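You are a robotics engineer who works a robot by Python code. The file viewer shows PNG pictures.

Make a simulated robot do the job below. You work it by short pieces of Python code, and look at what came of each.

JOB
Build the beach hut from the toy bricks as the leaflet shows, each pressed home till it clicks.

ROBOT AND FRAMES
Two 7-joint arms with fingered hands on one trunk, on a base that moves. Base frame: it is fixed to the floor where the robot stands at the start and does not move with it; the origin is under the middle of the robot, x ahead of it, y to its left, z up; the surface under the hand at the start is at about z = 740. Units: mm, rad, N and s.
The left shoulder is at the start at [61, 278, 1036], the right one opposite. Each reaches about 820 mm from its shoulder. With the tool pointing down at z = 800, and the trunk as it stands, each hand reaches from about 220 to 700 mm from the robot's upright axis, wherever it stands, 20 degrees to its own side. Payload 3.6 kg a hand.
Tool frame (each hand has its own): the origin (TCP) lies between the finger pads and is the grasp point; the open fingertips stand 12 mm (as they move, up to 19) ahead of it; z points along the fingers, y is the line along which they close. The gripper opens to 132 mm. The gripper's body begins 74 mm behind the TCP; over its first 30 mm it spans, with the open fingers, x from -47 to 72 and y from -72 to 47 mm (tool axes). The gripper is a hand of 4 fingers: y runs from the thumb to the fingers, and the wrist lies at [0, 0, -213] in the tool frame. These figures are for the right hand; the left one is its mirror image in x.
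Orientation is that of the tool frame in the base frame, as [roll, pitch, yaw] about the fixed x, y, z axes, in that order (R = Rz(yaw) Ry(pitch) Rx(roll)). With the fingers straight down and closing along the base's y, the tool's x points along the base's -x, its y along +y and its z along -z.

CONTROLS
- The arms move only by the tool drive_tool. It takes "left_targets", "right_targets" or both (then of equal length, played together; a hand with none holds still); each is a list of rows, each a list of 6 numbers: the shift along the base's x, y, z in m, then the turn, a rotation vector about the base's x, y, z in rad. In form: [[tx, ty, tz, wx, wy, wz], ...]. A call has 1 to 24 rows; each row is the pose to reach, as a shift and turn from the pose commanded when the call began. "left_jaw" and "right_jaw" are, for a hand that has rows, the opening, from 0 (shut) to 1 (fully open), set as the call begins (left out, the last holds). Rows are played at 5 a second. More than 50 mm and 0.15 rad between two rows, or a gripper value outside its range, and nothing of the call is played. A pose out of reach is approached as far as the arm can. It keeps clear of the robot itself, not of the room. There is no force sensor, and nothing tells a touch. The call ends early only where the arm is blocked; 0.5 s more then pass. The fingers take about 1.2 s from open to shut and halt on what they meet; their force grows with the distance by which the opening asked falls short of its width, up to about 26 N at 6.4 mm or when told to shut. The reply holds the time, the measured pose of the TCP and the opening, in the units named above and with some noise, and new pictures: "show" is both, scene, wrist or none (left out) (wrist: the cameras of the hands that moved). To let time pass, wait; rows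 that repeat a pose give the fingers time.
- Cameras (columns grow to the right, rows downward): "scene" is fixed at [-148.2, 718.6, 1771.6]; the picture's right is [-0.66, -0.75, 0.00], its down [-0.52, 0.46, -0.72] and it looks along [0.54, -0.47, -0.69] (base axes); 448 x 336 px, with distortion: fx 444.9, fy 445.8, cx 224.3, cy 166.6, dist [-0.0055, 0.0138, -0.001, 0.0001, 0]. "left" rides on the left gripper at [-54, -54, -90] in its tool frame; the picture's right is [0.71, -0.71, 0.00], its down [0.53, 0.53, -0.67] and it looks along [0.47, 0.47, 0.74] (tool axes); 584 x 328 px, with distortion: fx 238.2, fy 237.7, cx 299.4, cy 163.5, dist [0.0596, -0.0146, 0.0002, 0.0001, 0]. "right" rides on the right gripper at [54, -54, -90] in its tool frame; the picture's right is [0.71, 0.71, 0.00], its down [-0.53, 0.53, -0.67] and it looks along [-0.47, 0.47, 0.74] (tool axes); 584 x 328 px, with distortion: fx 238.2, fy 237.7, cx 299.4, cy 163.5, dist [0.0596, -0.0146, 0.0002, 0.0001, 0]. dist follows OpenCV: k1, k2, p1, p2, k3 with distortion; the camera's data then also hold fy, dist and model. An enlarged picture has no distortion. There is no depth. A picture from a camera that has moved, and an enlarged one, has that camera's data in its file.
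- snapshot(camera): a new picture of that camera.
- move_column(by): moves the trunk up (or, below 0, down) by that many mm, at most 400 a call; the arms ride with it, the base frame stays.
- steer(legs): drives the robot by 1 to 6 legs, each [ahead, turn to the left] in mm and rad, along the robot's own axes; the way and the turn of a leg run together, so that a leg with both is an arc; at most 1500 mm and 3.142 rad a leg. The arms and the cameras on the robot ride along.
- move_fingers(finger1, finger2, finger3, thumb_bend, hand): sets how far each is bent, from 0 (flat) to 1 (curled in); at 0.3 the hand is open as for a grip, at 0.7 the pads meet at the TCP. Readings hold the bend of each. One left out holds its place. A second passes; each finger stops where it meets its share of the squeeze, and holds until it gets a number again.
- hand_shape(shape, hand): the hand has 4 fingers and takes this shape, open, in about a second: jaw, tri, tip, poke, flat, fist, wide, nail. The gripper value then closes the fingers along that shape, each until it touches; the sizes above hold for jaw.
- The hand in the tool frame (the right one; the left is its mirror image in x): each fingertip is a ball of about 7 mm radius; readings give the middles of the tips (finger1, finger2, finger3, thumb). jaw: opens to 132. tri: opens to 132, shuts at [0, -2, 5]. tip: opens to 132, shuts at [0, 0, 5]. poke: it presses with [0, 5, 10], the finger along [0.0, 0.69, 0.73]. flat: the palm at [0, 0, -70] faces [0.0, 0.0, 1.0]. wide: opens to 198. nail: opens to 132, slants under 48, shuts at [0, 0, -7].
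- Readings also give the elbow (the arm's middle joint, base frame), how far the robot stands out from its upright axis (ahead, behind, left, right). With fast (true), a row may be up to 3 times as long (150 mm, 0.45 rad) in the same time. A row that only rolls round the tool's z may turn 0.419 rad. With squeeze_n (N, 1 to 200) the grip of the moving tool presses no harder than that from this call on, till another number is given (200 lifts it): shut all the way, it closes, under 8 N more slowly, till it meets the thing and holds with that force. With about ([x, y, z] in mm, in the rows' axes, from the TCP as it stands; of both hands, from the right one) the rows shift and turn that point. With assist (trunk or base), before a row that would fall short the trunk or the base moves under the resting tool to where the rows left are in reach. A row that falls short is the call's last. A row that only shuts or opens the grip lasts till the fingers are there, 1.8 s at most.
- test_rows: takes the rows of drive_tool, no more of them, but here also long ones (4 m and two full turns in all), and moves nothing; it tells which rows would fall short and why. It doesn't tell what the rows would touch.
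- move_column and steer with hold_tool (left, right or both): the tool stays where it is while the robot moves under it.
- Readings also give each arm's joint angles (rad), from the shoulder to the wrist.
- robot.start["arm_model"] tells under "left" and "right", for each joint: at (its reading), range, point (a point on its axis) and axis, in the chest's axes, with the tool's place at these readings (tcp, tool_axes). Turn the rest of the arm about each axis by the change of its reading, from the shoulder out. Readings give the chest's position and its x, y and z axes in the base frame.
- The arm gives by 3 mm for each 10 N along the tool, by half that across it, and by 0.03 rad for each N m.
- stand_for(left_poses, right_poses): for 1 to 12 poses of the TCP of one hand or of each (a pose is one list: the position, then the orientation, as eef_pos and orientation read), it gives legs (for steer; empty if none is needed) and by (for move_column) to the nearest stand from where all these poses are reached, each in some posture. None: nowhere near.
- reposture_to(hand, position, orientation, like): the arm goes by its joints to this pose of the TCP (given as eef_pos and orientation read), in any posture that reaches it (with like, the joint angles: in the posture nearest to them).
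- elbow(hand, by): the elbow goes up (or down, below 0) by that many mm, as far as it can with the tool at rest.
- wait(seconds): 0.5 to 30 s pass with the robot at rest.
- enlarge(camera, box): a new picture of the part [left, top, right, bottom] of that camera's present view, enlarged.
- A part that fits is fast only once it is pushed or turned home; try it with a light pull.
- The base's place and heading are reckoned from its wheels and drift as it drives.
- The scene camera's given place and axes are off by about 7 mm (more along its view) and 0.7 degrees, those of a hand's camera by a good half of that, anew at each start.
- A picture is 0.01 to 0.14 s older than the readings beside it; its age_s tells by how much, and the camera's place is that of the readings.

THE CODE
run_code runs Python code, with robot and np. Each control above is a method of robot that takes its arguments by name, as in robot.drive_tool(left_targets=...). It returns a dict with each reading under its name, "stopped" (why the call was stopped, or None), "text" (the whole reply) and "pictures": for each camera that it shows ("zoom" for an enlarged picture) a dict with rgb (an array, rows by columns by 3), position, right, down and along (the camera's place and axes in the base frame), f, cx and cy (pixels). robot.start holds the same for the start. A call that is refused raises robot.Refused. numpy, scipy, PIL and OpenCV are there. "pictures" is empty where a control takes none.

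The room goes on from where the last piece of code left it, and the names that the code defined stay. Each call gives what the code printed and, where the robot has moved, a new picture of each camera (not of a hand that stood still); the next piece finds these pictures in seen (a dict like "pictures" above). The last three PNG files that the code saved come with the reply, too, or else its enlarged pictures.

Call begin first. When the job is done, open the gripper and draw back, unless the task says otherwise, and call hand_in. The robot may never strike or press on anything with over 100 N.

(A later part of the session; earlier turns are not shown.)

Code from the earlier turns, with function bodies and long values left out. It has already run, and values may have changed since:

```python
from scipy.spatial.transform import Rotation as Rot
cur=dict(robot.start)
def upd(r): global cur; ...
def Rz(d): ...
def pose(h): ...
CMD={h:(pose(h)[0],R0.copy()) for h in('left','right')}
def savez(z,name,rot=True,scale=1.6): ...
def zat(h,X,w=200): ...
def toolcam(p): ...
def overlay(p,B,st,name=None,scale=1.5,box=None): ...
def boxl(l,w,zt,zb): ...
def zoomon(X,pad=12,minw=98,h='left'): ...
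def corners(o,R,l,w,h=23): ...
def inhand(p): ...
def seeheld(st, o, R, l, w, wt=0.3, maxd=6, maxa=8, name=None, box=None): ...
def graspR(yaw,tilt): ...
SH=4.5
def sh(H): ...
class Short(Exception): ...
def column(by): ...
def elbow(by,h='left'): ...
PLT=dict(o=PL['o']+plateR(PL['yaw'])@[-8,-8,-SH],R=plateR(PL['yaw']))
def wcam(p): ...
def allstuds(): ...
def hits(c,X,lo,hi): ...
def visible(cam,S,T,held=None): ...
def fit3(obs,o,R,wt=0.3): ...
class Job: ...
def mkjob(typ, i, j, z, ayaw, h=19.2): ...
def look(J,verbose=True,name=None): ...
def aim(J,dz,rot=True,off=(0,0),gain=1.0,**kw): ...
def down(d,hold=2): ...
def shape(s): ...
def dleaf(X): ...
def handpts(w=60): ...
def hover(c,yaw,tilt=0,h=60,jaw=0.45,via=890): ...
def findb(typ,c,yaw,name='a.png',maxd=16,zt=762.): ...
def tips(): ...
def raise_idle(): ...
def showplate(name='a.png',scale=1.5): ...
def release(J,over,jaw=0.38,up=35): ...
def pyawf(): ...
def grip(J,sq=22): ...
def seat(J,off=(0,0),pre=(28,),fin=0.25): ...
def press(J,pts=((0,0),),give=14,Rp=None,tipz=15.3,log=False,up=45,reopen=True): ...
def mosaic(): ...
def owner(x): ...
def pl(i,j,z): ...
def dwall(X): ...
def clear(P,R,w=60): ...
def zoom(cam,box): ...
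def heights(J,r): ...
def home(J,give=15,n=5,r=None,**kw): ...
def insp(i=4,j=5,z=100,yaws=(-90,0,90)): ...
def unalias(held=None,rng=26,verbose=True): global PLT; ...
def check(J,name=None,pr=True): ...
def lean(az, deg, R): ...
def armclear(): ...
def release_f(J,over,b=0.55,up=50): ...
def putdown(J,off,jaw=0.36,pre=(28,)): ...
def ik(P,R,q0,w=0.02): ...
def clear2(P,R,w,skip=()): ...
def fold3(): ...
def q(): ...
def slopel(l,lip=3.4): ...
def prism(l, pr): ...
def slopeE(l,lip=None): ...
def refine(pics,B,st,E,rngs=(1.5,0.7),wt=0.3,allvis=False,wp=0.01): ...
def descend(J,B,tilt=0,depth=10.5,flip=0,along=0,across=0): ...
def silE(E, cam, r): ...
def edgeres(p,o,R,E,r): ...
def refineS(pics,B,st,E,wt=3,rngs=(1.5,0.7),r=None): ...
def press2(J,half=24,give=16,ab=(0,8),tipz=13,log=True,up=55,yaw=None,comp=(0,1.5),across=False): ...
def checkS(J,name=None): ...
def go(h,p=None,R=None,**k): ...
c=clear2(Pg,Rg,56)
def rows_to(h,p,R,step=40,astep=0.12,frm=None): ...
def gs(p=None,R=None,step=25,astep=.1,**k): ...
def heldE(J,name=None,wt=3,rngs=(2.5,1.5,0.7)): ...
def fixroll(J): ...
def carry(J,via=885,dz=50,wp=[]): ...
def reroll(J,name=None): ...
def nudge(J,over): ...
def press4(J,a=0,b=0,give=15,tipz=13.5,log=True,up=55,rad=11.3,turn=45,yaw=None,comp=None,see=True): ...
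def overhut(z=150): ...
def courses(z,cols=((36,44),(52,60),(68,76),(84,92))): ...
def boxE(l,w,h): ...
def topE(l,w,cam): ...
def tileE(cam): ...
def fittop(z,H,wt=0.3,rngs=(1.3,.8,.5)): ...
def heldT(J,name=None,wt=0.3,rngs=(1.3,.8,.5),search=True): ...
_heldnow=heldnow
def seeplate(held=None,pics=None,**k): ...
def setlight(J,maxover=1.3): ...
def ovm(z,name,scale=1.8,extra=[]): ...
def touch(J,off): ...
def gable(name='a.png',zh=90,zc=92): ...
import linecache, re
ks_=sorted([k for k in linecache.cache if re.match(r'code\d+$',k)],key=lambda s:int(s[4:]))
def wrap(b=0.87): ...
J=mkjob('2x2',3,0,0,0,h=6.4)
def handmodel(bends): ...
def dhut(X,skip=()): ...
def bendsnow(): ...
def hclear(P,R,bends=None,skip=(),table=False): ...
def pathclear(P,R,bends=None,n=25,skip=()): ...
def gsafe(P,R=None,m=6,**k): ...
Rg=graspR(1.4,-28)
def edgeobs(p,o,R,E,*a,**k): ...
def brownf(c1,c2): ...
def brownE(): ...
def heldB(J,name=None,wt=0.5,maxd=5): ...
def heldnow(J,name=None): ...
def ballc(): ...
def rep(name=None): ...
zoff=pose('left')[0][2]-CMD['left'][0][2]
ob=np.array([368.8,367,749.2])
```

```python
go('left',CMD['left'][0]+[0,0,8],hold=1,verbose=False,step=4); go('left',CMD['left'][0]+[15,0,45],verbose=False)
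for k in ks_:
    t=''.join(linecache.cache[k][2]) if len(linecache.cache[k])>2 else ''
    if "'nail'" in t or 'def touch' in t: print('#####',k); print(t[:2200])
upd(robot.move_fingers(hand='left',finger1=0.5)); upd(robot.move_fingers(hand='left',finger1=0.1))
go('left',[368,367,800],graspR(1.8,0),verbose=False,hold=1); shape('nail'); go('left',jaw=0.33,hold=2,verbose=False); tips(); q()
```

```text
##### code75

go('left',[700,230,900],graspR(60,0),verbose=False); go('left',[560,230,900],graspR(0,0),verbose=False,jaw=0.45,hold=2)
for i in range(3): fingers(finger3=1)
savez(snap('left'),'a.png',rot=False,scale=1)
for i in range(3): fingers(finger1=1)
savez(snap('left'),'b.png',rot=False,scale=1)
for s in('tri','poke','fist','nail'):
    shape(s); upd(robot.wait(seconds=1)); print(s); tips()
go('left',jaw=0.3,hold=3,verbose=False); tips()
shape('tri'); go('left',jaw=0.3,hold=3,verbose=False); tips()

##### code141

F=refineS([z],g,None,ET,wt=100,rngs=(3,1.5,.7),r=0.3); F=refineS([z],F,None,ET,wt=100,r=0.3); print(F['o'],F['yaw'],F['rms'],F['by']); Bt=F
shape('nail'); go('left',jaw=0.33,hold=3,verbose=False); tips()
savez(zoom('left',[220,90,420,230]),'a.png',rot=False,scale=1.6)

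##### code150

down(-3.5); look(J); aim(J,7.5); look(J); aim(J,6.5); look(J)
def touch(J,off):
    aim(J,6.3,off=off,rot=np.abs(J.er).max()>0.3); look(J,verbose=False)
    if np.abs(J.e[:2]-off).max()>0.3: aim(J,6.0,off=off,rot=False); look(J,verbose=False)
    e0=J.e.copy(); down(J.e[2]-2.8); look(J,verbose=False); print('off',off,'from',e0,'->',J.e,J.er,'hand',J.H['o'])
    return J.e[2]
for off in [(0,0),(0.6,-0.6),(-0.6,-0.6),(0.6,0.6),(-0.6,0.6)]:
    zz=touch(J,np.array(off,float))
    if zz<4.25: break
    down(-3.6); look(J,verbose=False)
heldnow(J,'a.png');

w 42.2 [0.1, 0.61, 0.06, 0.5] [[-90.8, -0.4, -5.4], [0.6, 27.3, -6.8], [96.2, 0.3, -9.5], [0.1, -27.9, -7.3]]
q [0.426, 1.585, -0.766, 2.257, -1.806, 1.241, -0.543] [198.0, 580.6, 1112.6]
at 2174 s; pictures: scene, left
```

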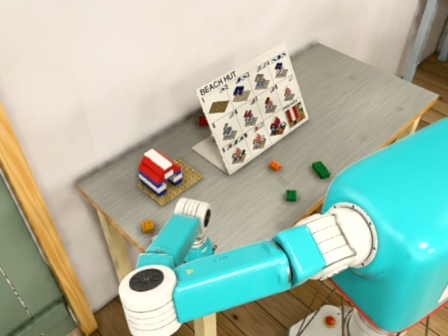

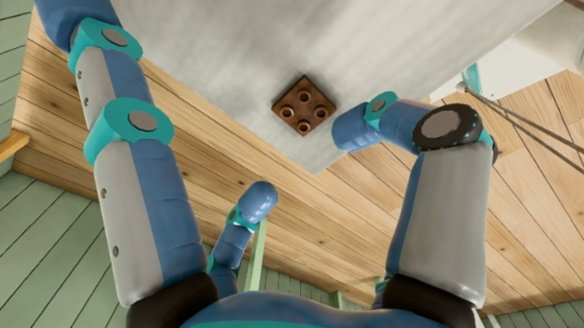

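```python
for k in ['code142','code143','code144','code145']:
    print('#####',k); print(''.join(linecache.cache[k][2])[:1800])
go('left',[368,367,765],hold=3,verbose=False); tips()
B=findb('2x2',(368.5,367),1.8,zt=749.3,maxd=6)
```

```text
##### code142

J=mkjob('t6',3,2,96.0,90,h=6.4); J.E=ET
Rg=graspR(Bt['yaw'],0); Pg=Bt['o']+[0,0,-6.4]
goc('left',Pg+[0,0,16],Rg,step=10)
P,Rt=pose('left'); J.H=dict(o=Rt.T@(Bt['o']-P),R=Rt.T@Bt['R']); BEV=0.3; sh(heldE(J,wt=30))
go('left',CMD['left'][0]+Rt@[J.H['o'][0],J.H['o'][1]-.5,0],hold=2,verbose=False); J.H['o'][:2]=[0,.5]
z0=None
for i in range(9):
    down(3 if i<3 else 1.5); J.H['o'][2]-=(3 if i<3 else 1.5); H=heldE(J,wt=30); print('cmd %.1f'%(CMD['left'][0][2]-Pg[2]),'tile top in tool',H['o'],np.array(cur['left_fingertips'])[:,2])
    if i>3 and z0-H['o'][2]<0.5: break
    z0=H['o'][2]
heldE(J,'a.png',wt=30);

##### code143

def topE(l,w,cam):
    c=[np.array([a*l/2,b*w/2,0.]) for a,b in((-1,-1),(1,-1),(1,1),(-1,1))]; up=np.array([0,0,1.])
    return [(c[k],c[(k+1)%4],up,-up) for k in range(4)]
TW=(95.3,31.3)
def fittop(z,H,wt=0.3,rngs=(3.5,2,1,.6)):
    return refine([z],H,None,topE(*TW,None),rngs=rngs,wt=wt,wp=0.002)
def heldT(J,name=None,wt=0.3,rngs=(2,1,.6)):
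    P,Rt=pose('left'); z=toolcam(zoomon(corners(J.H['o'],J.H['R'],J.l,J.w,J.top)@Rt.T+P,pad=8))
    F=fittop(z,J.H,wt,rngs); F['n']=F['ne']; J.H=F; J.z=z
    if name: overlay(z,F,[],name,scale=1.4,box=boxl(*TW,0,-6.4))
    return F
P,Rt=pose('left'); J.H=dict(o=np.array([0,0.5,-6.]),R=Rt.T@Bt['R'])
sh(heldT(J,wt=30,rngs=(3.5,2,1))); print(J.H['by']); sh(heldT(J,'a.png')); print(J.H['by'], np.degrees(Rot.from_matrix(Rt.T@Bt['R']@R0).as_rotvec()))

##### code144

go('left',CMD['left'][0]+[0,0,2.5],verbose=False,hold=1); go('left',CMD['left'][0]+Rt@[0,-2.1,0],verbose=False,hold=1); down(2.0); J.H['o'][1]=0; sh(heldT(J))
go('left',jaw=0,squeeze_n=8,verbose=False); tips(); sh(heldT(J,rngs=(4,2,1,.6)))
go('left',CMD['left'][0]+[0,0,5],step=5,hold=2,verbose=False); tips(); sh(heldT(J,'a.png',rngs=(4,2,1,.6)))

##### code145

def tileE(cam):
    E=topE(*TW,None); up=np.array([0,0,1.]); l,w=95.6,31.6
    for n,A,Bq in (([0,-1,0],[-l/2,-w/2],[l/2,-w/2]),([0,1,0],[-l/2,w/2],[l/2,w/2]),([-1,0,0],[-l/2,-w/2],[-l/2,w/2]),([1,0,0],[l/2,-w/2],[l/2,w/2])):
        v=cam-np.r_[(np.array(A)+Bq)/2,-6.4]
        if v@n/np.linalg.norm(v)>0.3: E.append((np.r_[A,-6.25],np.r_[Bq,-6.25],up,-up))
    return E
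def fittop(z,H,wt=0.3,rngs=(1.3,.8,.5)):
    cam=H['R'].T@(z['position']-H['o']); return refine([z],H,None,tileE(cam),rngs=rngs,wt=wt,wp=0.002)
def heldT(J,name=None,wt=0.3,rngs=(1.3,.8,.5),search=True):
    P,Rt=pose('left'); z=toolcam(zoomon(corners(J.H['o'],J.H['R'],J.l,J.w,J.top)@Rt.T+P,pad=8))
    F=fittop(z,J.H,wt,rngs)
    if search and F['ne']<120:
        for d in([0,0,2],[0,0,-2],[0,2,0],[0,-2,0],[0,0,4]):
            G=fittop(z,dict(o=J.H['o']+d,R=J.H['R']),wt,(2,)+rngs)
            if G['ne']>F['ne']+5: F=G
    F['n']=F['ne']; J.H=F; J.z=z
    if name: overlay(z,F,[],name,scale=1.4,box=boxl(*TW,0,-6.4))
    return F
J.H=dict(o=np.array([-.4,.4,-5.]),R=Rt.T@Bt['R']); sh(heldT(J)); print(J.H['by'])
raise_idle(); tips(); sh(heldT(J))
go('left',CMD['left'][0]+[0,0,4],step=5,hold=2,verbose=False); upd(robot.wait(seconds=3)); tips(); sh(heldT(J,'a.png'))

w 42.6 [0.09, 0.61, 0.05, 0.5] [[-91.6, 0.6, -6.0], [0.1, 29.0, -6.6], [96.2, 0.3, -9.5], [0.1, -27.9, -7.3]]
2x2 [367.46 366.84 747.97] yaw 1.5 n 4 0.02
at 2175 s; pictures: scene, left, a.png
```

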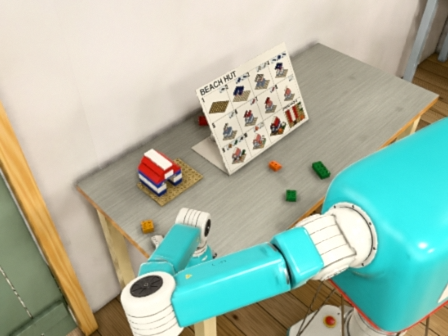

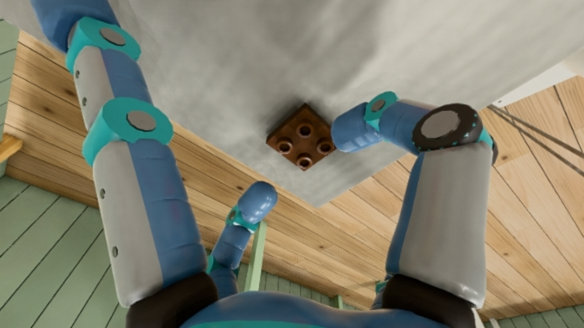

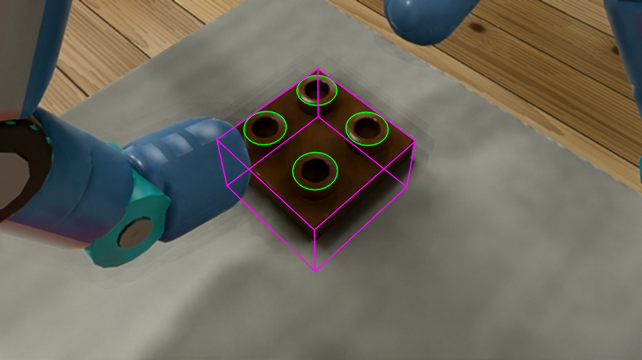

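```python
def heldnow(J,name=None):
    if getattr(J,'lean',False): return heldB(J,name)
    return _heldnow(J,name)
J.lean=False
raise_idle(); tips()
ob=B['o'].copy(); Rb=B['R']
P,Rt=pose('left'); go('left',CMD['left'][0]+np.r_[ob[:2]-P[:2],745-P[2]],graspR(B['yaw'],0),step=8,hold=3,verbose=False)
for i in range(7):
    P,Rt=pose('left'); J.H=dict(o=Rt.T@(ob-P),R=Rt.T@Rb); H=heldnow(J); ob=P+Rt@H['o']
    if i==0: zoff=P[2]-CMD['left'][0][2]
    g=P[2]-CMD['left'][0][2]-zoff; print('in tool',H['o'],H['n'],'give %.1f'%g,np.array(cur['left_fingertips'])[:,2])
    if g>1.8: break
    go('left',CMD['left'][0]+np.r_[(ob-P)[:2]*(.8 if i<2 else 0),-1.5],hold=2,verbose=False)
go('left',CMD['left'][0]+[0,0,g-1.2],hold=1,verbose=False)
go('left',jaw=0,squeeze_n=8,verbose=False); tips(); sh(heldnow(J))
go('left',CMD['left'][0]+[0,0,6],step=5,hold=2,verbose=False); raise_idle(); tips(); sh(heldnow(J,'a.png'))
```

```text
w 84.2 [0.06, 0.61, 0.0, 0.5] [[-94.7, 0.5, -8.3], [0.1, 29.0, -6.6], [98.3, -0.3, -12.0], [0.1, -27.9, -7.3]]
in tool [-0.81 -0.3  -3.53] 4 give 0.0 [ -8.2  -6.6 -12.   -7.3]
in tool [-0.08 -0.25 -4.73] 4 give 0.2 [ -8.2  -6.6 -12.   -7.3]
in tool [ 0.21 -0.13 -6.44] 4 give 0.1 [ -8.2  -6.6 -12.   -7.3]
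in tool [ 0.39 -0.2  -7.21] 4 give 0.8 [ -8.2  -6.6 -12.   -7.3]
in tool [ 0.06 -0.79 -8.75] 4 give 1.2 [ -8.2  -6.7 -12.   -7.3]
in tool [ 0.28 -0.63 -9.23] 4 give 1.3 [ -8.2  -6.7 -12.   -7.3]
in tool [ 0.19 -0.26 -9.79] 4 give 2.4 [ -8.2  -8.  -12.   -7.3]
w 34.3 [0.06, 0.65, 0.05, 0.55] [[-95.1, 0.7, -8.0], [0.3, 23.2, -7.6], [94.6, -0.2, -9.9], [0.5, -22.8, -7.0]]
o [ 0.21  0.79 -9.59] rot [ 0.28  0.12 -0.49] rms 0.009 n 4
w 79.0 [0.1, 0.67, 0.16, 0.55] [[-91.8, 0.2, -4.2], [0.1, 19.8, -6.6], [85.4, 0.3, 0.0], [-0.4, -20.1, -7.3]]
o [ 0.5  -0.36 -6.76] rot [-6.07  0.27 -0.31] rms 0.018 n 4
at 2185 s; pictures: scene, left, a.png
```

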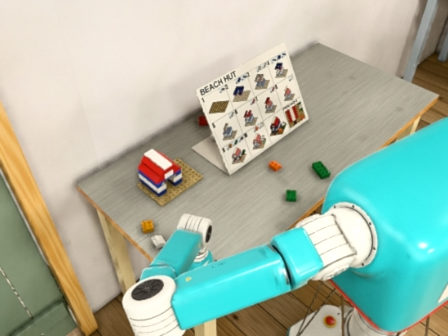

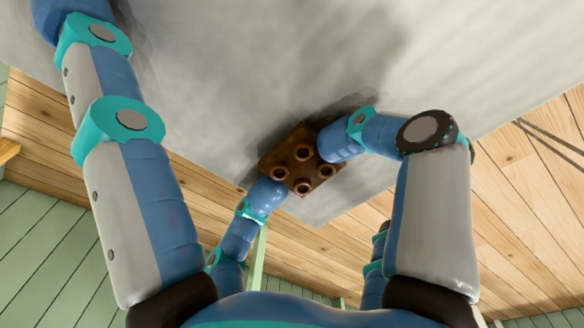

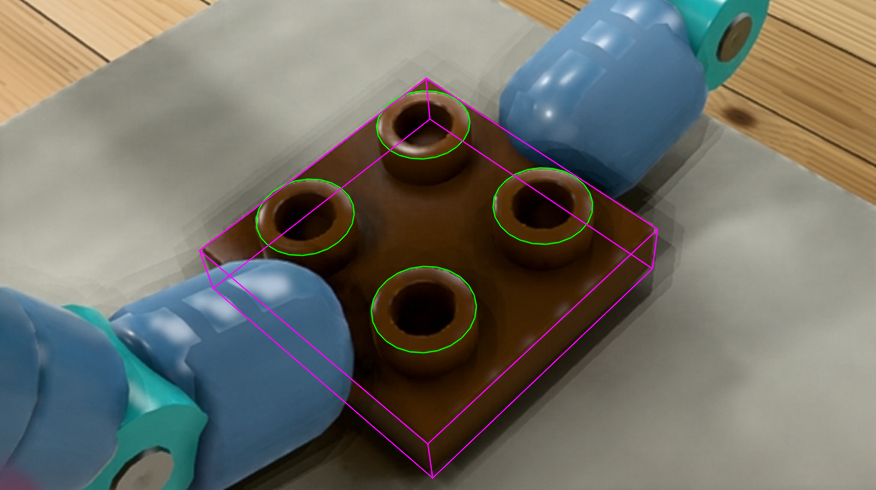

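```python
P,Rt=pose('left'); print(P+Rt@J.H['o'])
go('left',CMD['left'][0]+[0,0,2],step=5,hold=3,verbose=False); tips(); sh(heldnow(J,'a.png')); P,Rt=pose('left'); print(P+Rt@J.H['o'])
```

```text
[366.13 367.52 750.06]
w 78.9 [0.1, 0.67, 0.16, 0.55] [[-91.8, 0.2, -4.2], [0.1, 19.8, -6.6], [85.4, 0.3, 0.0], [-0.4, -20.1, -7.3]]
o [ 0.48 -0.36 -6.75] rot [-6.07  0.33 -0.35] rms 0.018 n 4
[366.73 366.73 751.65]
at 2186 s; pictures: scene, a.png
```

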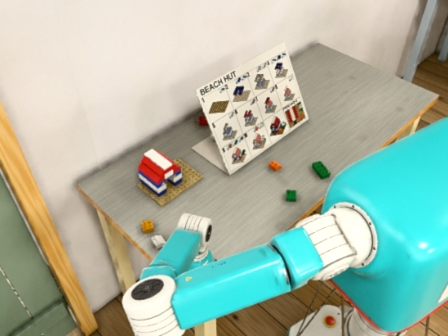

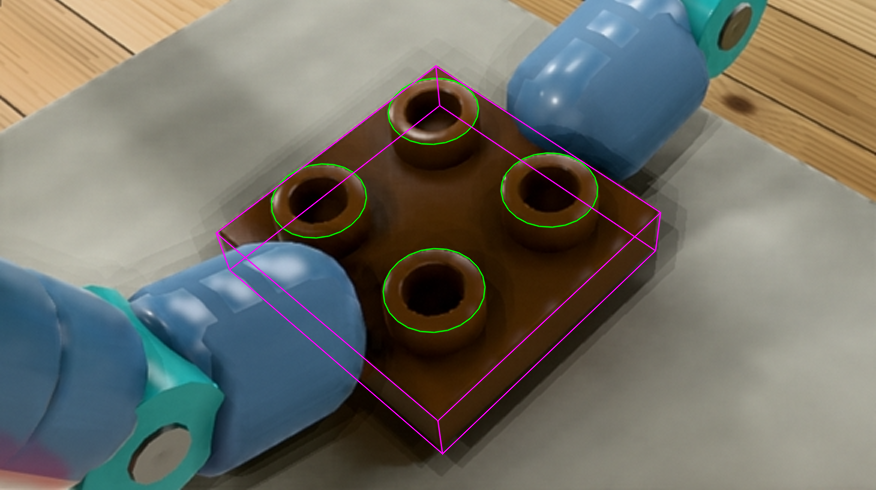

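```python
Js=mkjob('2x2',8.5,0,0,0,h=6.4); Js.H=J.H; Js.lean=False; J=Js
gs(CMD['left'][0]+[0,0,16],step=8)
gs([470,200,764],step=18); sh(heldnow(J))
P,Rt=pose('left'); Rb=Rt@J.H['R']; Rg=PLT['R']@J.Rl@Rb.T@CMD['left'][1]
tgt=PLT['o']+PLT['R']@(J.ol+[0,0,18])-Rg@J.H['o']; print(tgt)
bn=[.1,.62,.16,.62]
print(pathclear(tgt-[110,0,0],Rg,bn),hclear(tgt,Rg,bn),hclear(tgt-[0,0,14],Rg,bn))
gs(tgt-[110,0,0],Rg,step=18); c=pathclear(tgt,Rg,bn); print(c); assert min(c)[0]>5
gs(tgt,Rg,step=15,hold=2); q(); tips(); sh(heldnow(J)); look(J)
```

```text
Traceback (most recent call last):
  File "code179", line 3, in <module>
    gs([470,200,764],step=18); sh(heldnow(J))
                                  ~~~~~~~^^^
  File "code177", line 3, in heldnow
    return _heldnow(J,name)
  File "code106", line 5, in heldnow
    if H is None or H['n']<min(3 if slope else 4,len(J.st)): raise Exception('held brick not seen')
                                                             ^^^^^^^^^^^^^^^^^^^^^^^^^^^^^^^^^^^^^^
Exception: held brick not seen
at 2190 s; pictures: scene, left, 3742_zoom.png
```

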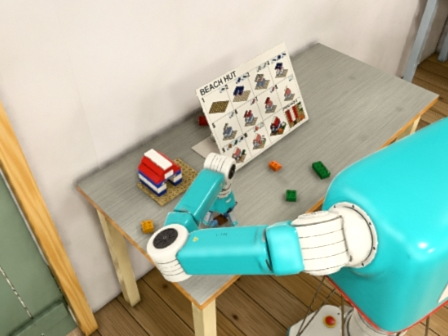

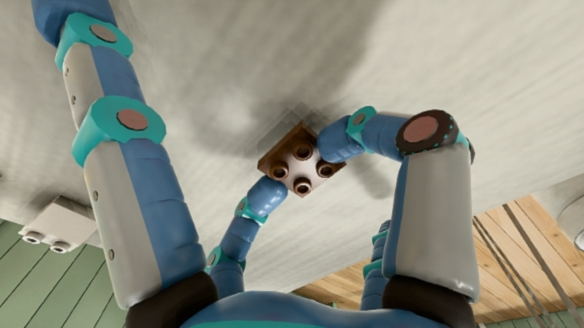

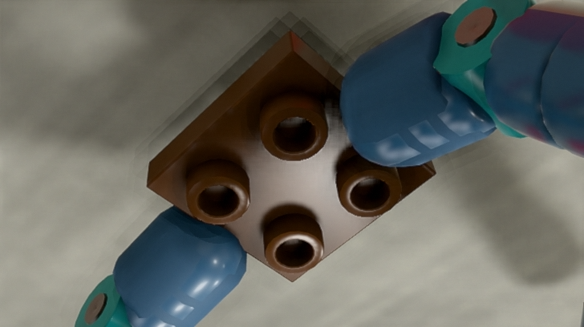

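```python
P,Rt=pose('left'); Rb=Rt@J.H['R']; Rg=PLT['R']@J.Rl@Rb.T@CMD['left'][1]
tgt=PLT['o']+PLT['R']@(J.ol+[0,0,18])-Rg@J.H['o']; print(tgt)
bn=[.1,.62,.16,.62]
print(pathclear(tgt-[110,0,0],Rg,bn),hclear(tgt,Rg,bn),hclear(tgt-[0,0,14],Rg,bn))
gs(tgt-[110,0,0],Rg,step=18); c=pathclear(tgt,Rg,bn); print(c); assert min(c)[0]>5
gs(tgt,Rg,step=15,hold=2); q(); tips(); sh(heldnow(J)); look(J); showplate()
```

```text
[668.86 140.98 766.66]
((75.9, 'f2'), (41.7, 'f1')) ((1.6, 'f3'), (22.2, 'f1')) ((0.1, 'f3'), (26.7, 'cam'))
((1.6, 'f3'), (-8.0, 'f1'))
Traceback (most recent call last):
  File "code180", line 5, in <module>
    gs(tgt-[110,0,0],Rg,step=18); c=pathclear(tgt,Rg,bn); print(c); assert min(c)[0]>5
                                                                           ^^^^^^^^^^^
AssertionError
at 2196 s; pictures: scene, left
```

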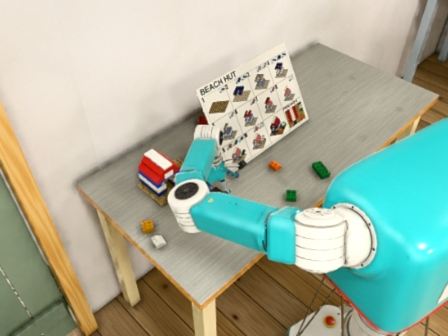

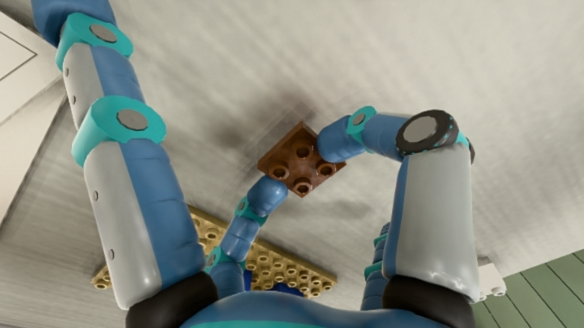

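```python
Js=mkjob('2x2',8.5,0,0,90,h=6.4); Js.H=J.H; Js.lean=False; J=Js
Jb=mkjob('2x2',3,0,0,90,h=6.4)
P,Rt=pose('left'); Rb=Rt@J.H['R']; Rg=PLT['R']@J.Rl@Rb.T@CMD['left'][1]
tgt=PLT['o']+PLT['R']@(J.ol+[0,0,18])-Rg@J.H['o']; print(tgt,np.degrees(np.arctan2(-Rg[1,0],-Rg[0,0])))
gs([510,150,768],step=15)
c=pathclear([510,140,tgt[2]+2],Rg,bn); print(c); assert min(c)[0]>5
gs([510,140,tgt[2]+2],Rg,step=18,astep=.08); c=pathclear(tgt,Rg,bn); print(c,hclear(tgt-[0,0,14],Rg,bn)); assert min(c)[0]>5
gs(tgt,Rg,step=15,hold=2); q(); tips(); sh(heldnow(J)); look(J); showplate()
```

```text
[669.73 141.23 766.66] 3.6794646983544363
((80.3, 'f1'), (48.6, 'f1'))
((6.3, 'f2'), (21.3, 'cam')) ((4.0, 'palm'), (37.7, 'cam'))
q [1.267, 0.377, -0.944, 0.456, -1.869, 1.354, -1.093] [398.9, 254.7, 1033.5]
w 78.9 [0.1, 0.67, 0.14, 0.55] [[-91.8, 0.2, -4.2], [0.1, 19.8, -6.6], [87.2, 0.3, -2.0], [-0.4, -20.1, -7.3]]
o [ 0.12 -0.65 -6.94] rot [-5.75  0.34 -0.06] rms 0.014 n 4
e [-0.27  2.   16.7 ] er [ 0.41 -0.1  -0.46] | hand [ 0.19 -0.56 -6.79] 4 0.01 | plate [642.2  290.83 743.07] 19 0.07 | give [ 1.77 -0.53 -2.76]
at 2208 s; pictures: scene, left, a.png
```

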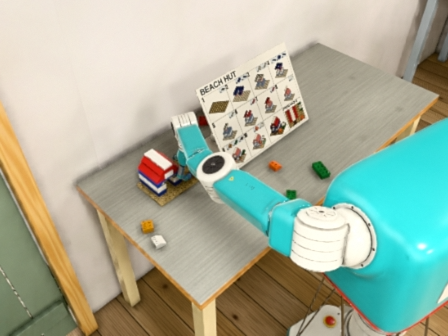

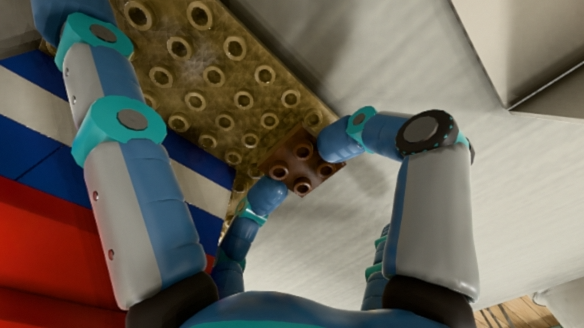

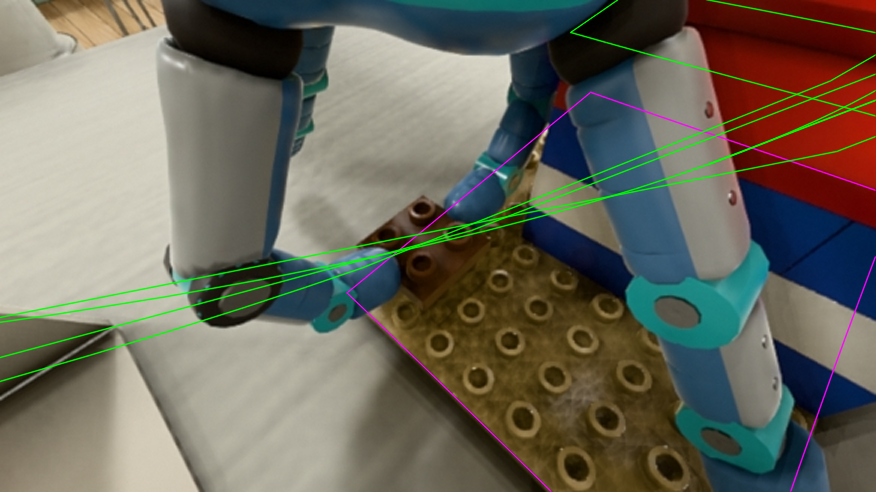

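```python
raise_idle(); tips(); look(J)
aim(J,8,step=4); look(J)
aim(J,5.2,step=2); look(J)
for i in range(3):
    if J.e[2]<4.8: break
    down(min(1.2,J.e[2]-4.2)); look(J)
print(hclear(*pose('left'),[.1,.55,.1,.55]))
if J.e[2]<5.2:
    go('left',jaw=0.33,hold=2,verbose=False); tips()
    go('left',CMD['left'][0]+[0,0,14],step=6,hold=2,verbose=False)
    seeplate(held=(PLT['o']+PLT['R']@(J.ol+[0,0,4.5]),PLT['R']@J.Rl,32,32,11))
    o=PLT['o']+PLT['R']@(J.ol+[0,0,4.5]); B=findb('2x2',o[:2],pyawf(),zt=o[2],maxd=6); print(PLT['R'].T@(B['o']-PLT['o'])-J.ol,B['yaw']-pyawf())
```

```text
w 82.8 [0.06, 0.67, 0.14, 0.55] [[-96.3, -0.4, -9.9], [0.1, 19.8, -6.6], [87.2, 0.3, -2.0], [-0.4, -20.1, -7.3]]
e [-0.54  1.93 16.56] er [ 0.38 -0.03 -0.46] | hand [ 0.2  -0.55 -6.79] 4 0.01 | plate [642.22 290.86 742.92] 19 0.05 | give [ 1.67 -0.23 -2.86]
e [ 0.24 -1.15  8.19] er [-0.26 -0.28  0.1 ] | hand [ 0.13 -0.6  -6.87] 4 0.00 | plate [641.61 290.83 744.89] 17 0.07 | give [ 0.04 -0.54 -1.61]
e [0.09 1.18 5.26] er [-0.2  -0.18  0.34] | hand [ 0.27 -0.45 -6.65] 4 0.01 | plate [641.61 291.98 744.05] 15 0.07 | give [ 1.35  0.55 -1.72]
e [-0.32  1.1   4.38] er [-0.   -0.17  0.29] | hand [ 0.26 -0.47 -6.73] 4 0.01 | plate [642.6  290.97 743.42] 15 0.06 | give [ 2.15 -0.05 -2.16]
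((3.5, 'palm'), (39.2, 'cam'))
w 42.7 [0.06, 0.61, 0.05, 0.49] [[-96.8, -0.1, -10.3], [0.2, 29.3, -6.6], [96.2, 0.3, -8.6], [0.1, -29.1, -7.6]]
2x2 [669.94 139.94 758.3 ] yaw 4.2 n 4 0.02
[-0.18  1.07  4.22] -0.055139316014286344
at 2214 s; pictures: scene, left, a.png
```

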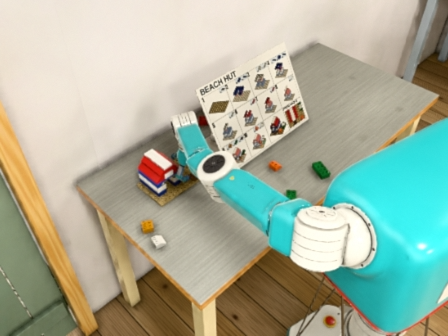

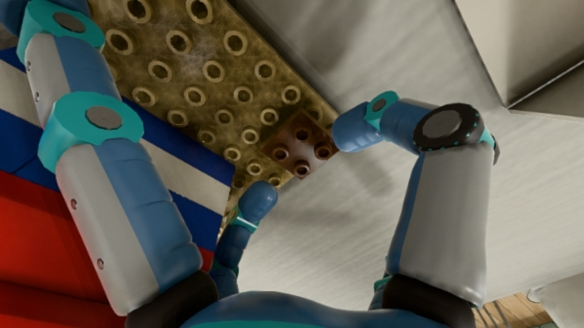

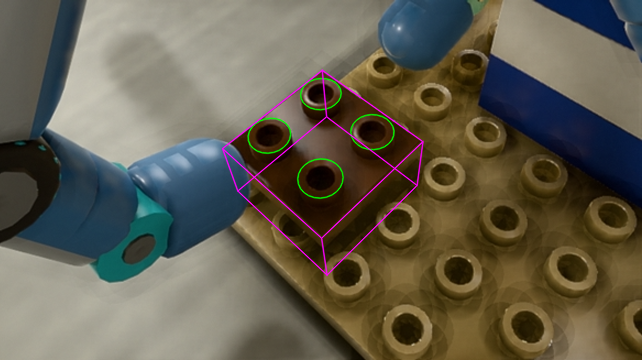

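```python
Bs=PLT['R'].T@(B['o']-PLT['o'])
Pn=CMD['left'][0]-PLT['R'][:,1]*130+[0,0,25]; c=pathclear(Pn,CMD['left'][1],[.05,.58,.05,.58]); print(c); assert min(c)[0]>3
gs(Pn,step=18); gs(Pn+[-20,10,50])
shape('tip'); go('left',jaw=0.45,hold=1,verbose=False); wrap()
upd(robot.move_fingers(hand='left',finger2=0.56,thumb_bend=0.56)); tips()
Rg=graspR(pyawf(),-28); ob=PLT['o']+PLT['R']@Bs
print(gsafe(ob+[-45,0,40]-Rg@[0,0,5],Rg)); print(gsafe(ob+[0,0,14]-Rg@[0,0,5],Rg,step=12,hold=3)); q()
J.lean=True; P,Rt=pose('left'); J.H=dict(o=Rt.T@(ob-P),R=Rt.T@PLT['R']@J.Rl); rep('a.png'); look(J)
```

```text
((6.9, 'f2'), (18.0, 'cam'))
w 26.0 [0.61, 0.52, 0.95, 0.52] [[-19.6, 0.0, 9.0], [-0.8, 36.3, 5.2], [-18.0, -0.2, -30.5], [-0.4, -36.6, 5.0]]
w 15.5 [0.75, 0.56, 0.99, 0.56] [[1.7, 0.5, 0.2], [0.1, 30.0, 5.4], [-17.8, 0.5, -37.1], [-0.4, -29.9, 5.1]]
((52.3, 'f2'), (43.0, 'th'))
((9.7, 'f2'), (11.1, 'cam'))
q [1.068, 0.616, -1.049, 1.262, -2.386, 1.244, -0.457] [378.2, 346.8, 1002.7]
piece-ball [ -0.06   1.27 -11.47] rot [ 0.08 -1.04  4.22] ob [671.76 141.24 760.1 ] 3 18 {0: (4, -0.0), 1: (9, -0.01), 2: (4, 0.01), 3: (4, 0.28)}
e [-0.49  1.1   3.88] er [ 0.6   1.44 -0.43] | hand [ 5.76  1.62 15.92] 3 0.03 | plate [643.66 291.7  744.35] 22 0.06 | give [ 1.9   0.04 -0.71]
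at 2238 s; pictures: scene, left, a.png
```

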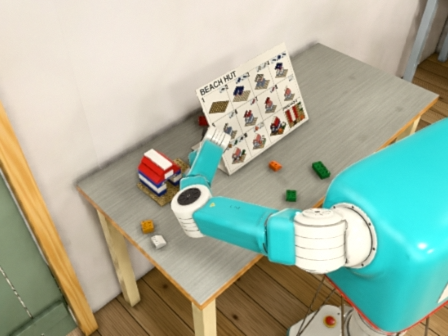

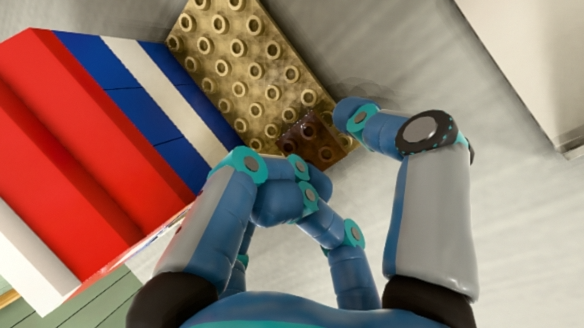

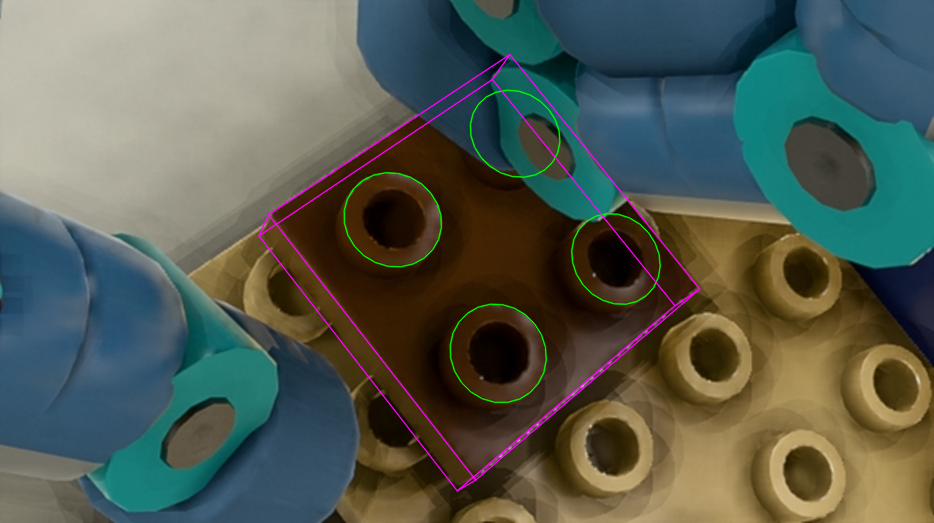

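```python
tips(); upd(robot.move_fingers(hand='left',finger1=0.87,finger3=1)); tips()
upd(robot.move_fingers(hand='left',finger2=0.575,thumb_bend=0.575)); tips()
Rtrue=lambda: pose('left')[1].T@PLT['R']@J.Rl
def rel():
    P,Rt=pose('left'); J.H['R']=Rtrue(); H=heldB(J,wt=3); T=np.array(cur['left_fingertips']); return Rt@(H['o']-[0,(T[1,1]+T[3,1])/2,5])
for want in (-3,1,3,4.2,5.0,5.0):
    d=rel(); mv=d-[0,0,want]
    if want>=4.2: mv[2]=max(mv[2],-1.5)
    go('left',CMD['left'][0]+mv*[.8,.8,1],hold=3,verbose=False,step=4); J.H['o']=J.H['o']-pose('left')[1].T@mv
    print(want,d,'->',rel(),'give',pose('left')[0]-CMD['left'][0],np.array(cur['left_fingertips'])[[1,3]].ravel())
look(J,name='a.png'); print(hclear(*pose('left')))
```

```text
w 22.8 [0.85, 0.56, 1.0, 0.56] [[10.5, 0.3, -14.4], [0.1, 30.0, 5.4], [-16.9, 0.0, -38.2], [-0.4, -29.9, 5.1]]
w 22.8 [0.85, 0.56, 1.0, 0.56] [[10.5, 0.3, -14.4], [0.1, 30.0, 5.4], [-16.9, 0.0, -38.2], [-0.4, -29.9, 5.1]]
w 21.2 [0.85, 0.57, 1.0, 0.57] [[10.5, 0.3, -14.4], [-0.1, 29.6, 5.8], [-16.9, 0.0, -38.2], [0.8, -27.7, 4.4]]
-3 [  0.08   0.82 -12.6 ] -> [-0.59 -0.91 -1.7 ] give [ 2.64  0.49 -0.81] [ -0.1  29.6   5.8   0.8 -27.7   4.4]
1 [-0.65 -1.38 -1.04] -> [ 0.22 -0.01  1.75] give [ 2.15  0.49 -1.67] [ -0.1  29.6   5.8   0.8 -27.7   4.4]
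3 [0.18 0.12 1.44] -> [ 0.09 -0.26  2.66] give [ 1.4   0.89 -2.21] [ -0.1  29.6   5.8   0.8 -27.7   4.4]
4.2 [ 0.05 -0.23  2.59] -> [0.14 0.74 3.91] give [ 1.96 -1.92 -0.81] [ -0.1  29.6   5.8   0.8 -27.7   4.4]
5.0 [0.14 0.73 3.88] -> [-0.24  1.19  4.71] give [ 2.35 -0.21 -0.49] [  0.3  26.6   5.1   0.8 -27.7   4.4]
5.0 [-0.27  1.18  4.7 ] -> [0.3  0.2  4.39] give [ 1.46  0.75 -0.99] [  0.3  26.6   5.1   0.8 -27.7   4.4]
e [-0.23  1.17  5.32] er [0.66 2.29 0.19] | hand [-2.3  -0.32  1.33] 2 0.02 | plate [643.22 291.94 743.19] 20 0.05 | give [ 1.46  0.75 -0.99]
((11.5, 'f2'), (9.2, 'cam'))
at 2246 s; pictures: scene, left, a.png
```

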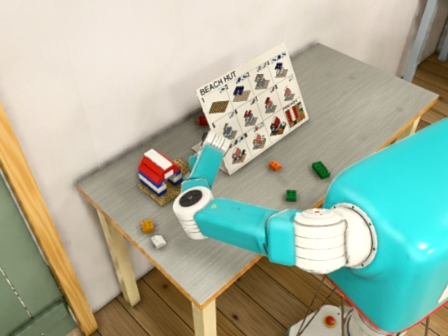

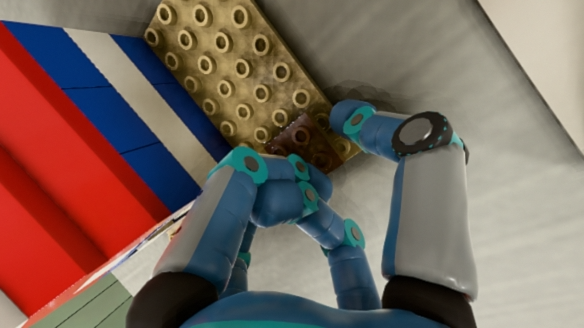

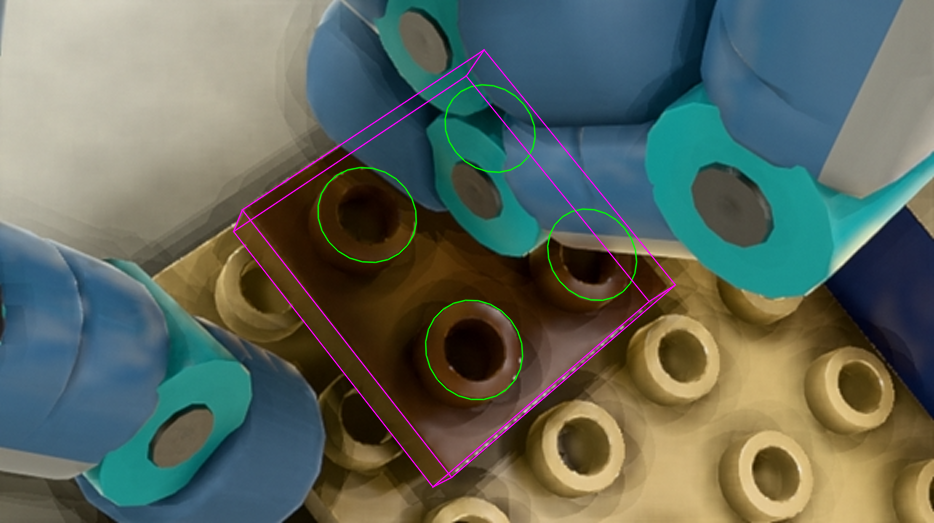

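```python
def ballpl():
    return [PLT['R'].T@(b-PLT['o']) for b in ballc()[1:]]
print(ballpl())
upd(robot.move_fingers(hand='left',finger2=0.595,thumb_bend=0.595)); tips(); look(J); print(ballpl(),rel())
go('left',CMD['left'][0]+[0,0,-1.0],hold=3,verbose=False); look(J); print(ballpl(),rel())
upd(robot.move_fingers(hand='left',finger2=0.62,thumb_bend=0.62)); tips(); look(J); print(ballpl(),rel())
go('left',CMD['left'][0]+[0,0,6],hold=3,verbose=False,step=3); tips(); look(J,name='a.png'); print(ballpl(),rel())
```

```text
[array([125.29,  16.26,  11.71]), array([179.59,  15.95,  12.01])]
w 19.2 [0.85, 0.6, 1.0, 0.59] [[10.5, 0.3, -14.4], [0.3, 23.3, 4.1], [-16.9, 0.0, -38.2], [0.7, -25.2, 4.3]]
e [-0.21  1.17  5.24] er [0.57 2.37 0.25] | hand [-2.18 -0.38  0.86] 2 0.04 | plate [643.21 292.07 743.19] 20 0.04 | give [ 1.86  0.95 -1.39]
[array([128.57,  16.19,  12.14]), array([177.07,  16.3 ,  11.73])] [-0.07  0.58  4.62]
e [-0.2   1.2   5.54] er [0.97 3.23 0.58] | hand [-2.71 -1.39  0.59] 2 0.05 | plate [643.79 290.31 743.31] 20 0.05 | give [ 1.66 -0.05 -0.39]
[array([127.02,  15.95,  11.63]), array([176.22,  15.91,  11.5 ])] [ 0.43 -0.57  4.83]
w 15.3 [0.85, 0.59, 1.0, 0.62] [[10.5, 0.3, -14.4], [-0.1, 23.9, 5.7], [-16.9, 0.0, -38.2], [0.2, -19.7, 4.7]]
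Traceback (most recent call last):
  File "code185", line 6, in <module>
    upd(robot.move_fingers(hand='left',finger2=0.62,thumb_bend=0.62)); tips(); look(J); print(ballpl(),rel())
                                                                               ~~~~^^^
  File "code40", line 79, in look
    H=heldnow(J,name); P,Rt=pose('left'); ob=P+Rt@H['o']; Rb=Rt@H['R']
  File "code177", line 2, in heldnow
    if getattr(J,'lean',False): return heldB(J,name)
                                       ~~~~~^^^^^^^^
  File "code170", line 19, in heldB
    if B is None or B['n']<2: savez(z,'a.png',scale=1.5); raise Exception('brown not seen')
                                                          ^^^^^^^^^^^^^^^^^^^^^^^^^^^^^^^^^
Exception: brown not seen
at 2250 s; pictures: scene, left, a.png
```

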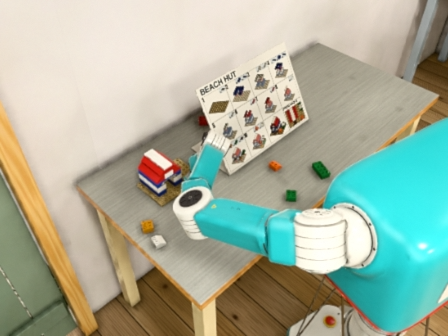

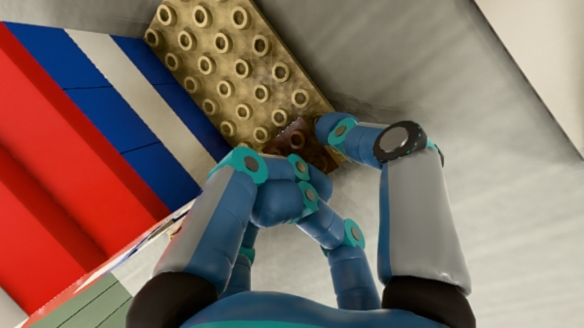

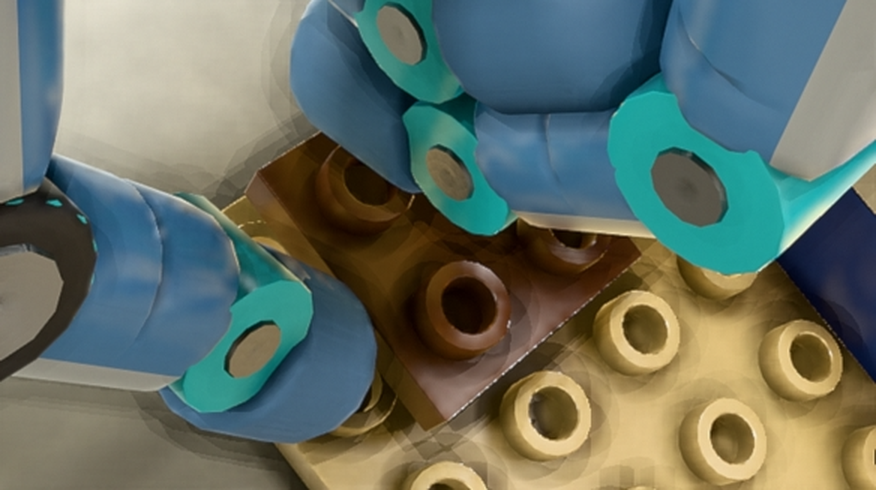

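```python
go('left',CMD['left'][0]+[0,0,8],hold=3,verbose=False,step=3); tips()
P,Rt=pose('left'); z=toolcam(zoomon(corners(J.H['o']+[0,2,0],J.H['R'],32,32,11)@Rt.T+P,pad=6))
overlay(z,dict(o=J.H['o']+[0,2,0],R=J.H['R']),J.st,'a.png',scale=1.8,box=boxl(31.7,31.7,-SH,-SH-6.4)); savez(z,'b.png',scale=1.8); print(J.H['o'])
```

```text
w 15.4 [0.85, 0.59, 1.0, 0.61] [[10.5, 0.3, -14.4], [-0.3, 24.9, 7.3], [-16.9, 0.0, -38.2], [-0.1, -20.8, 5.6]]
[-2.59 -1.19  0.91]
at 2251 s; pictures: scene, left, a.png, b.png
```

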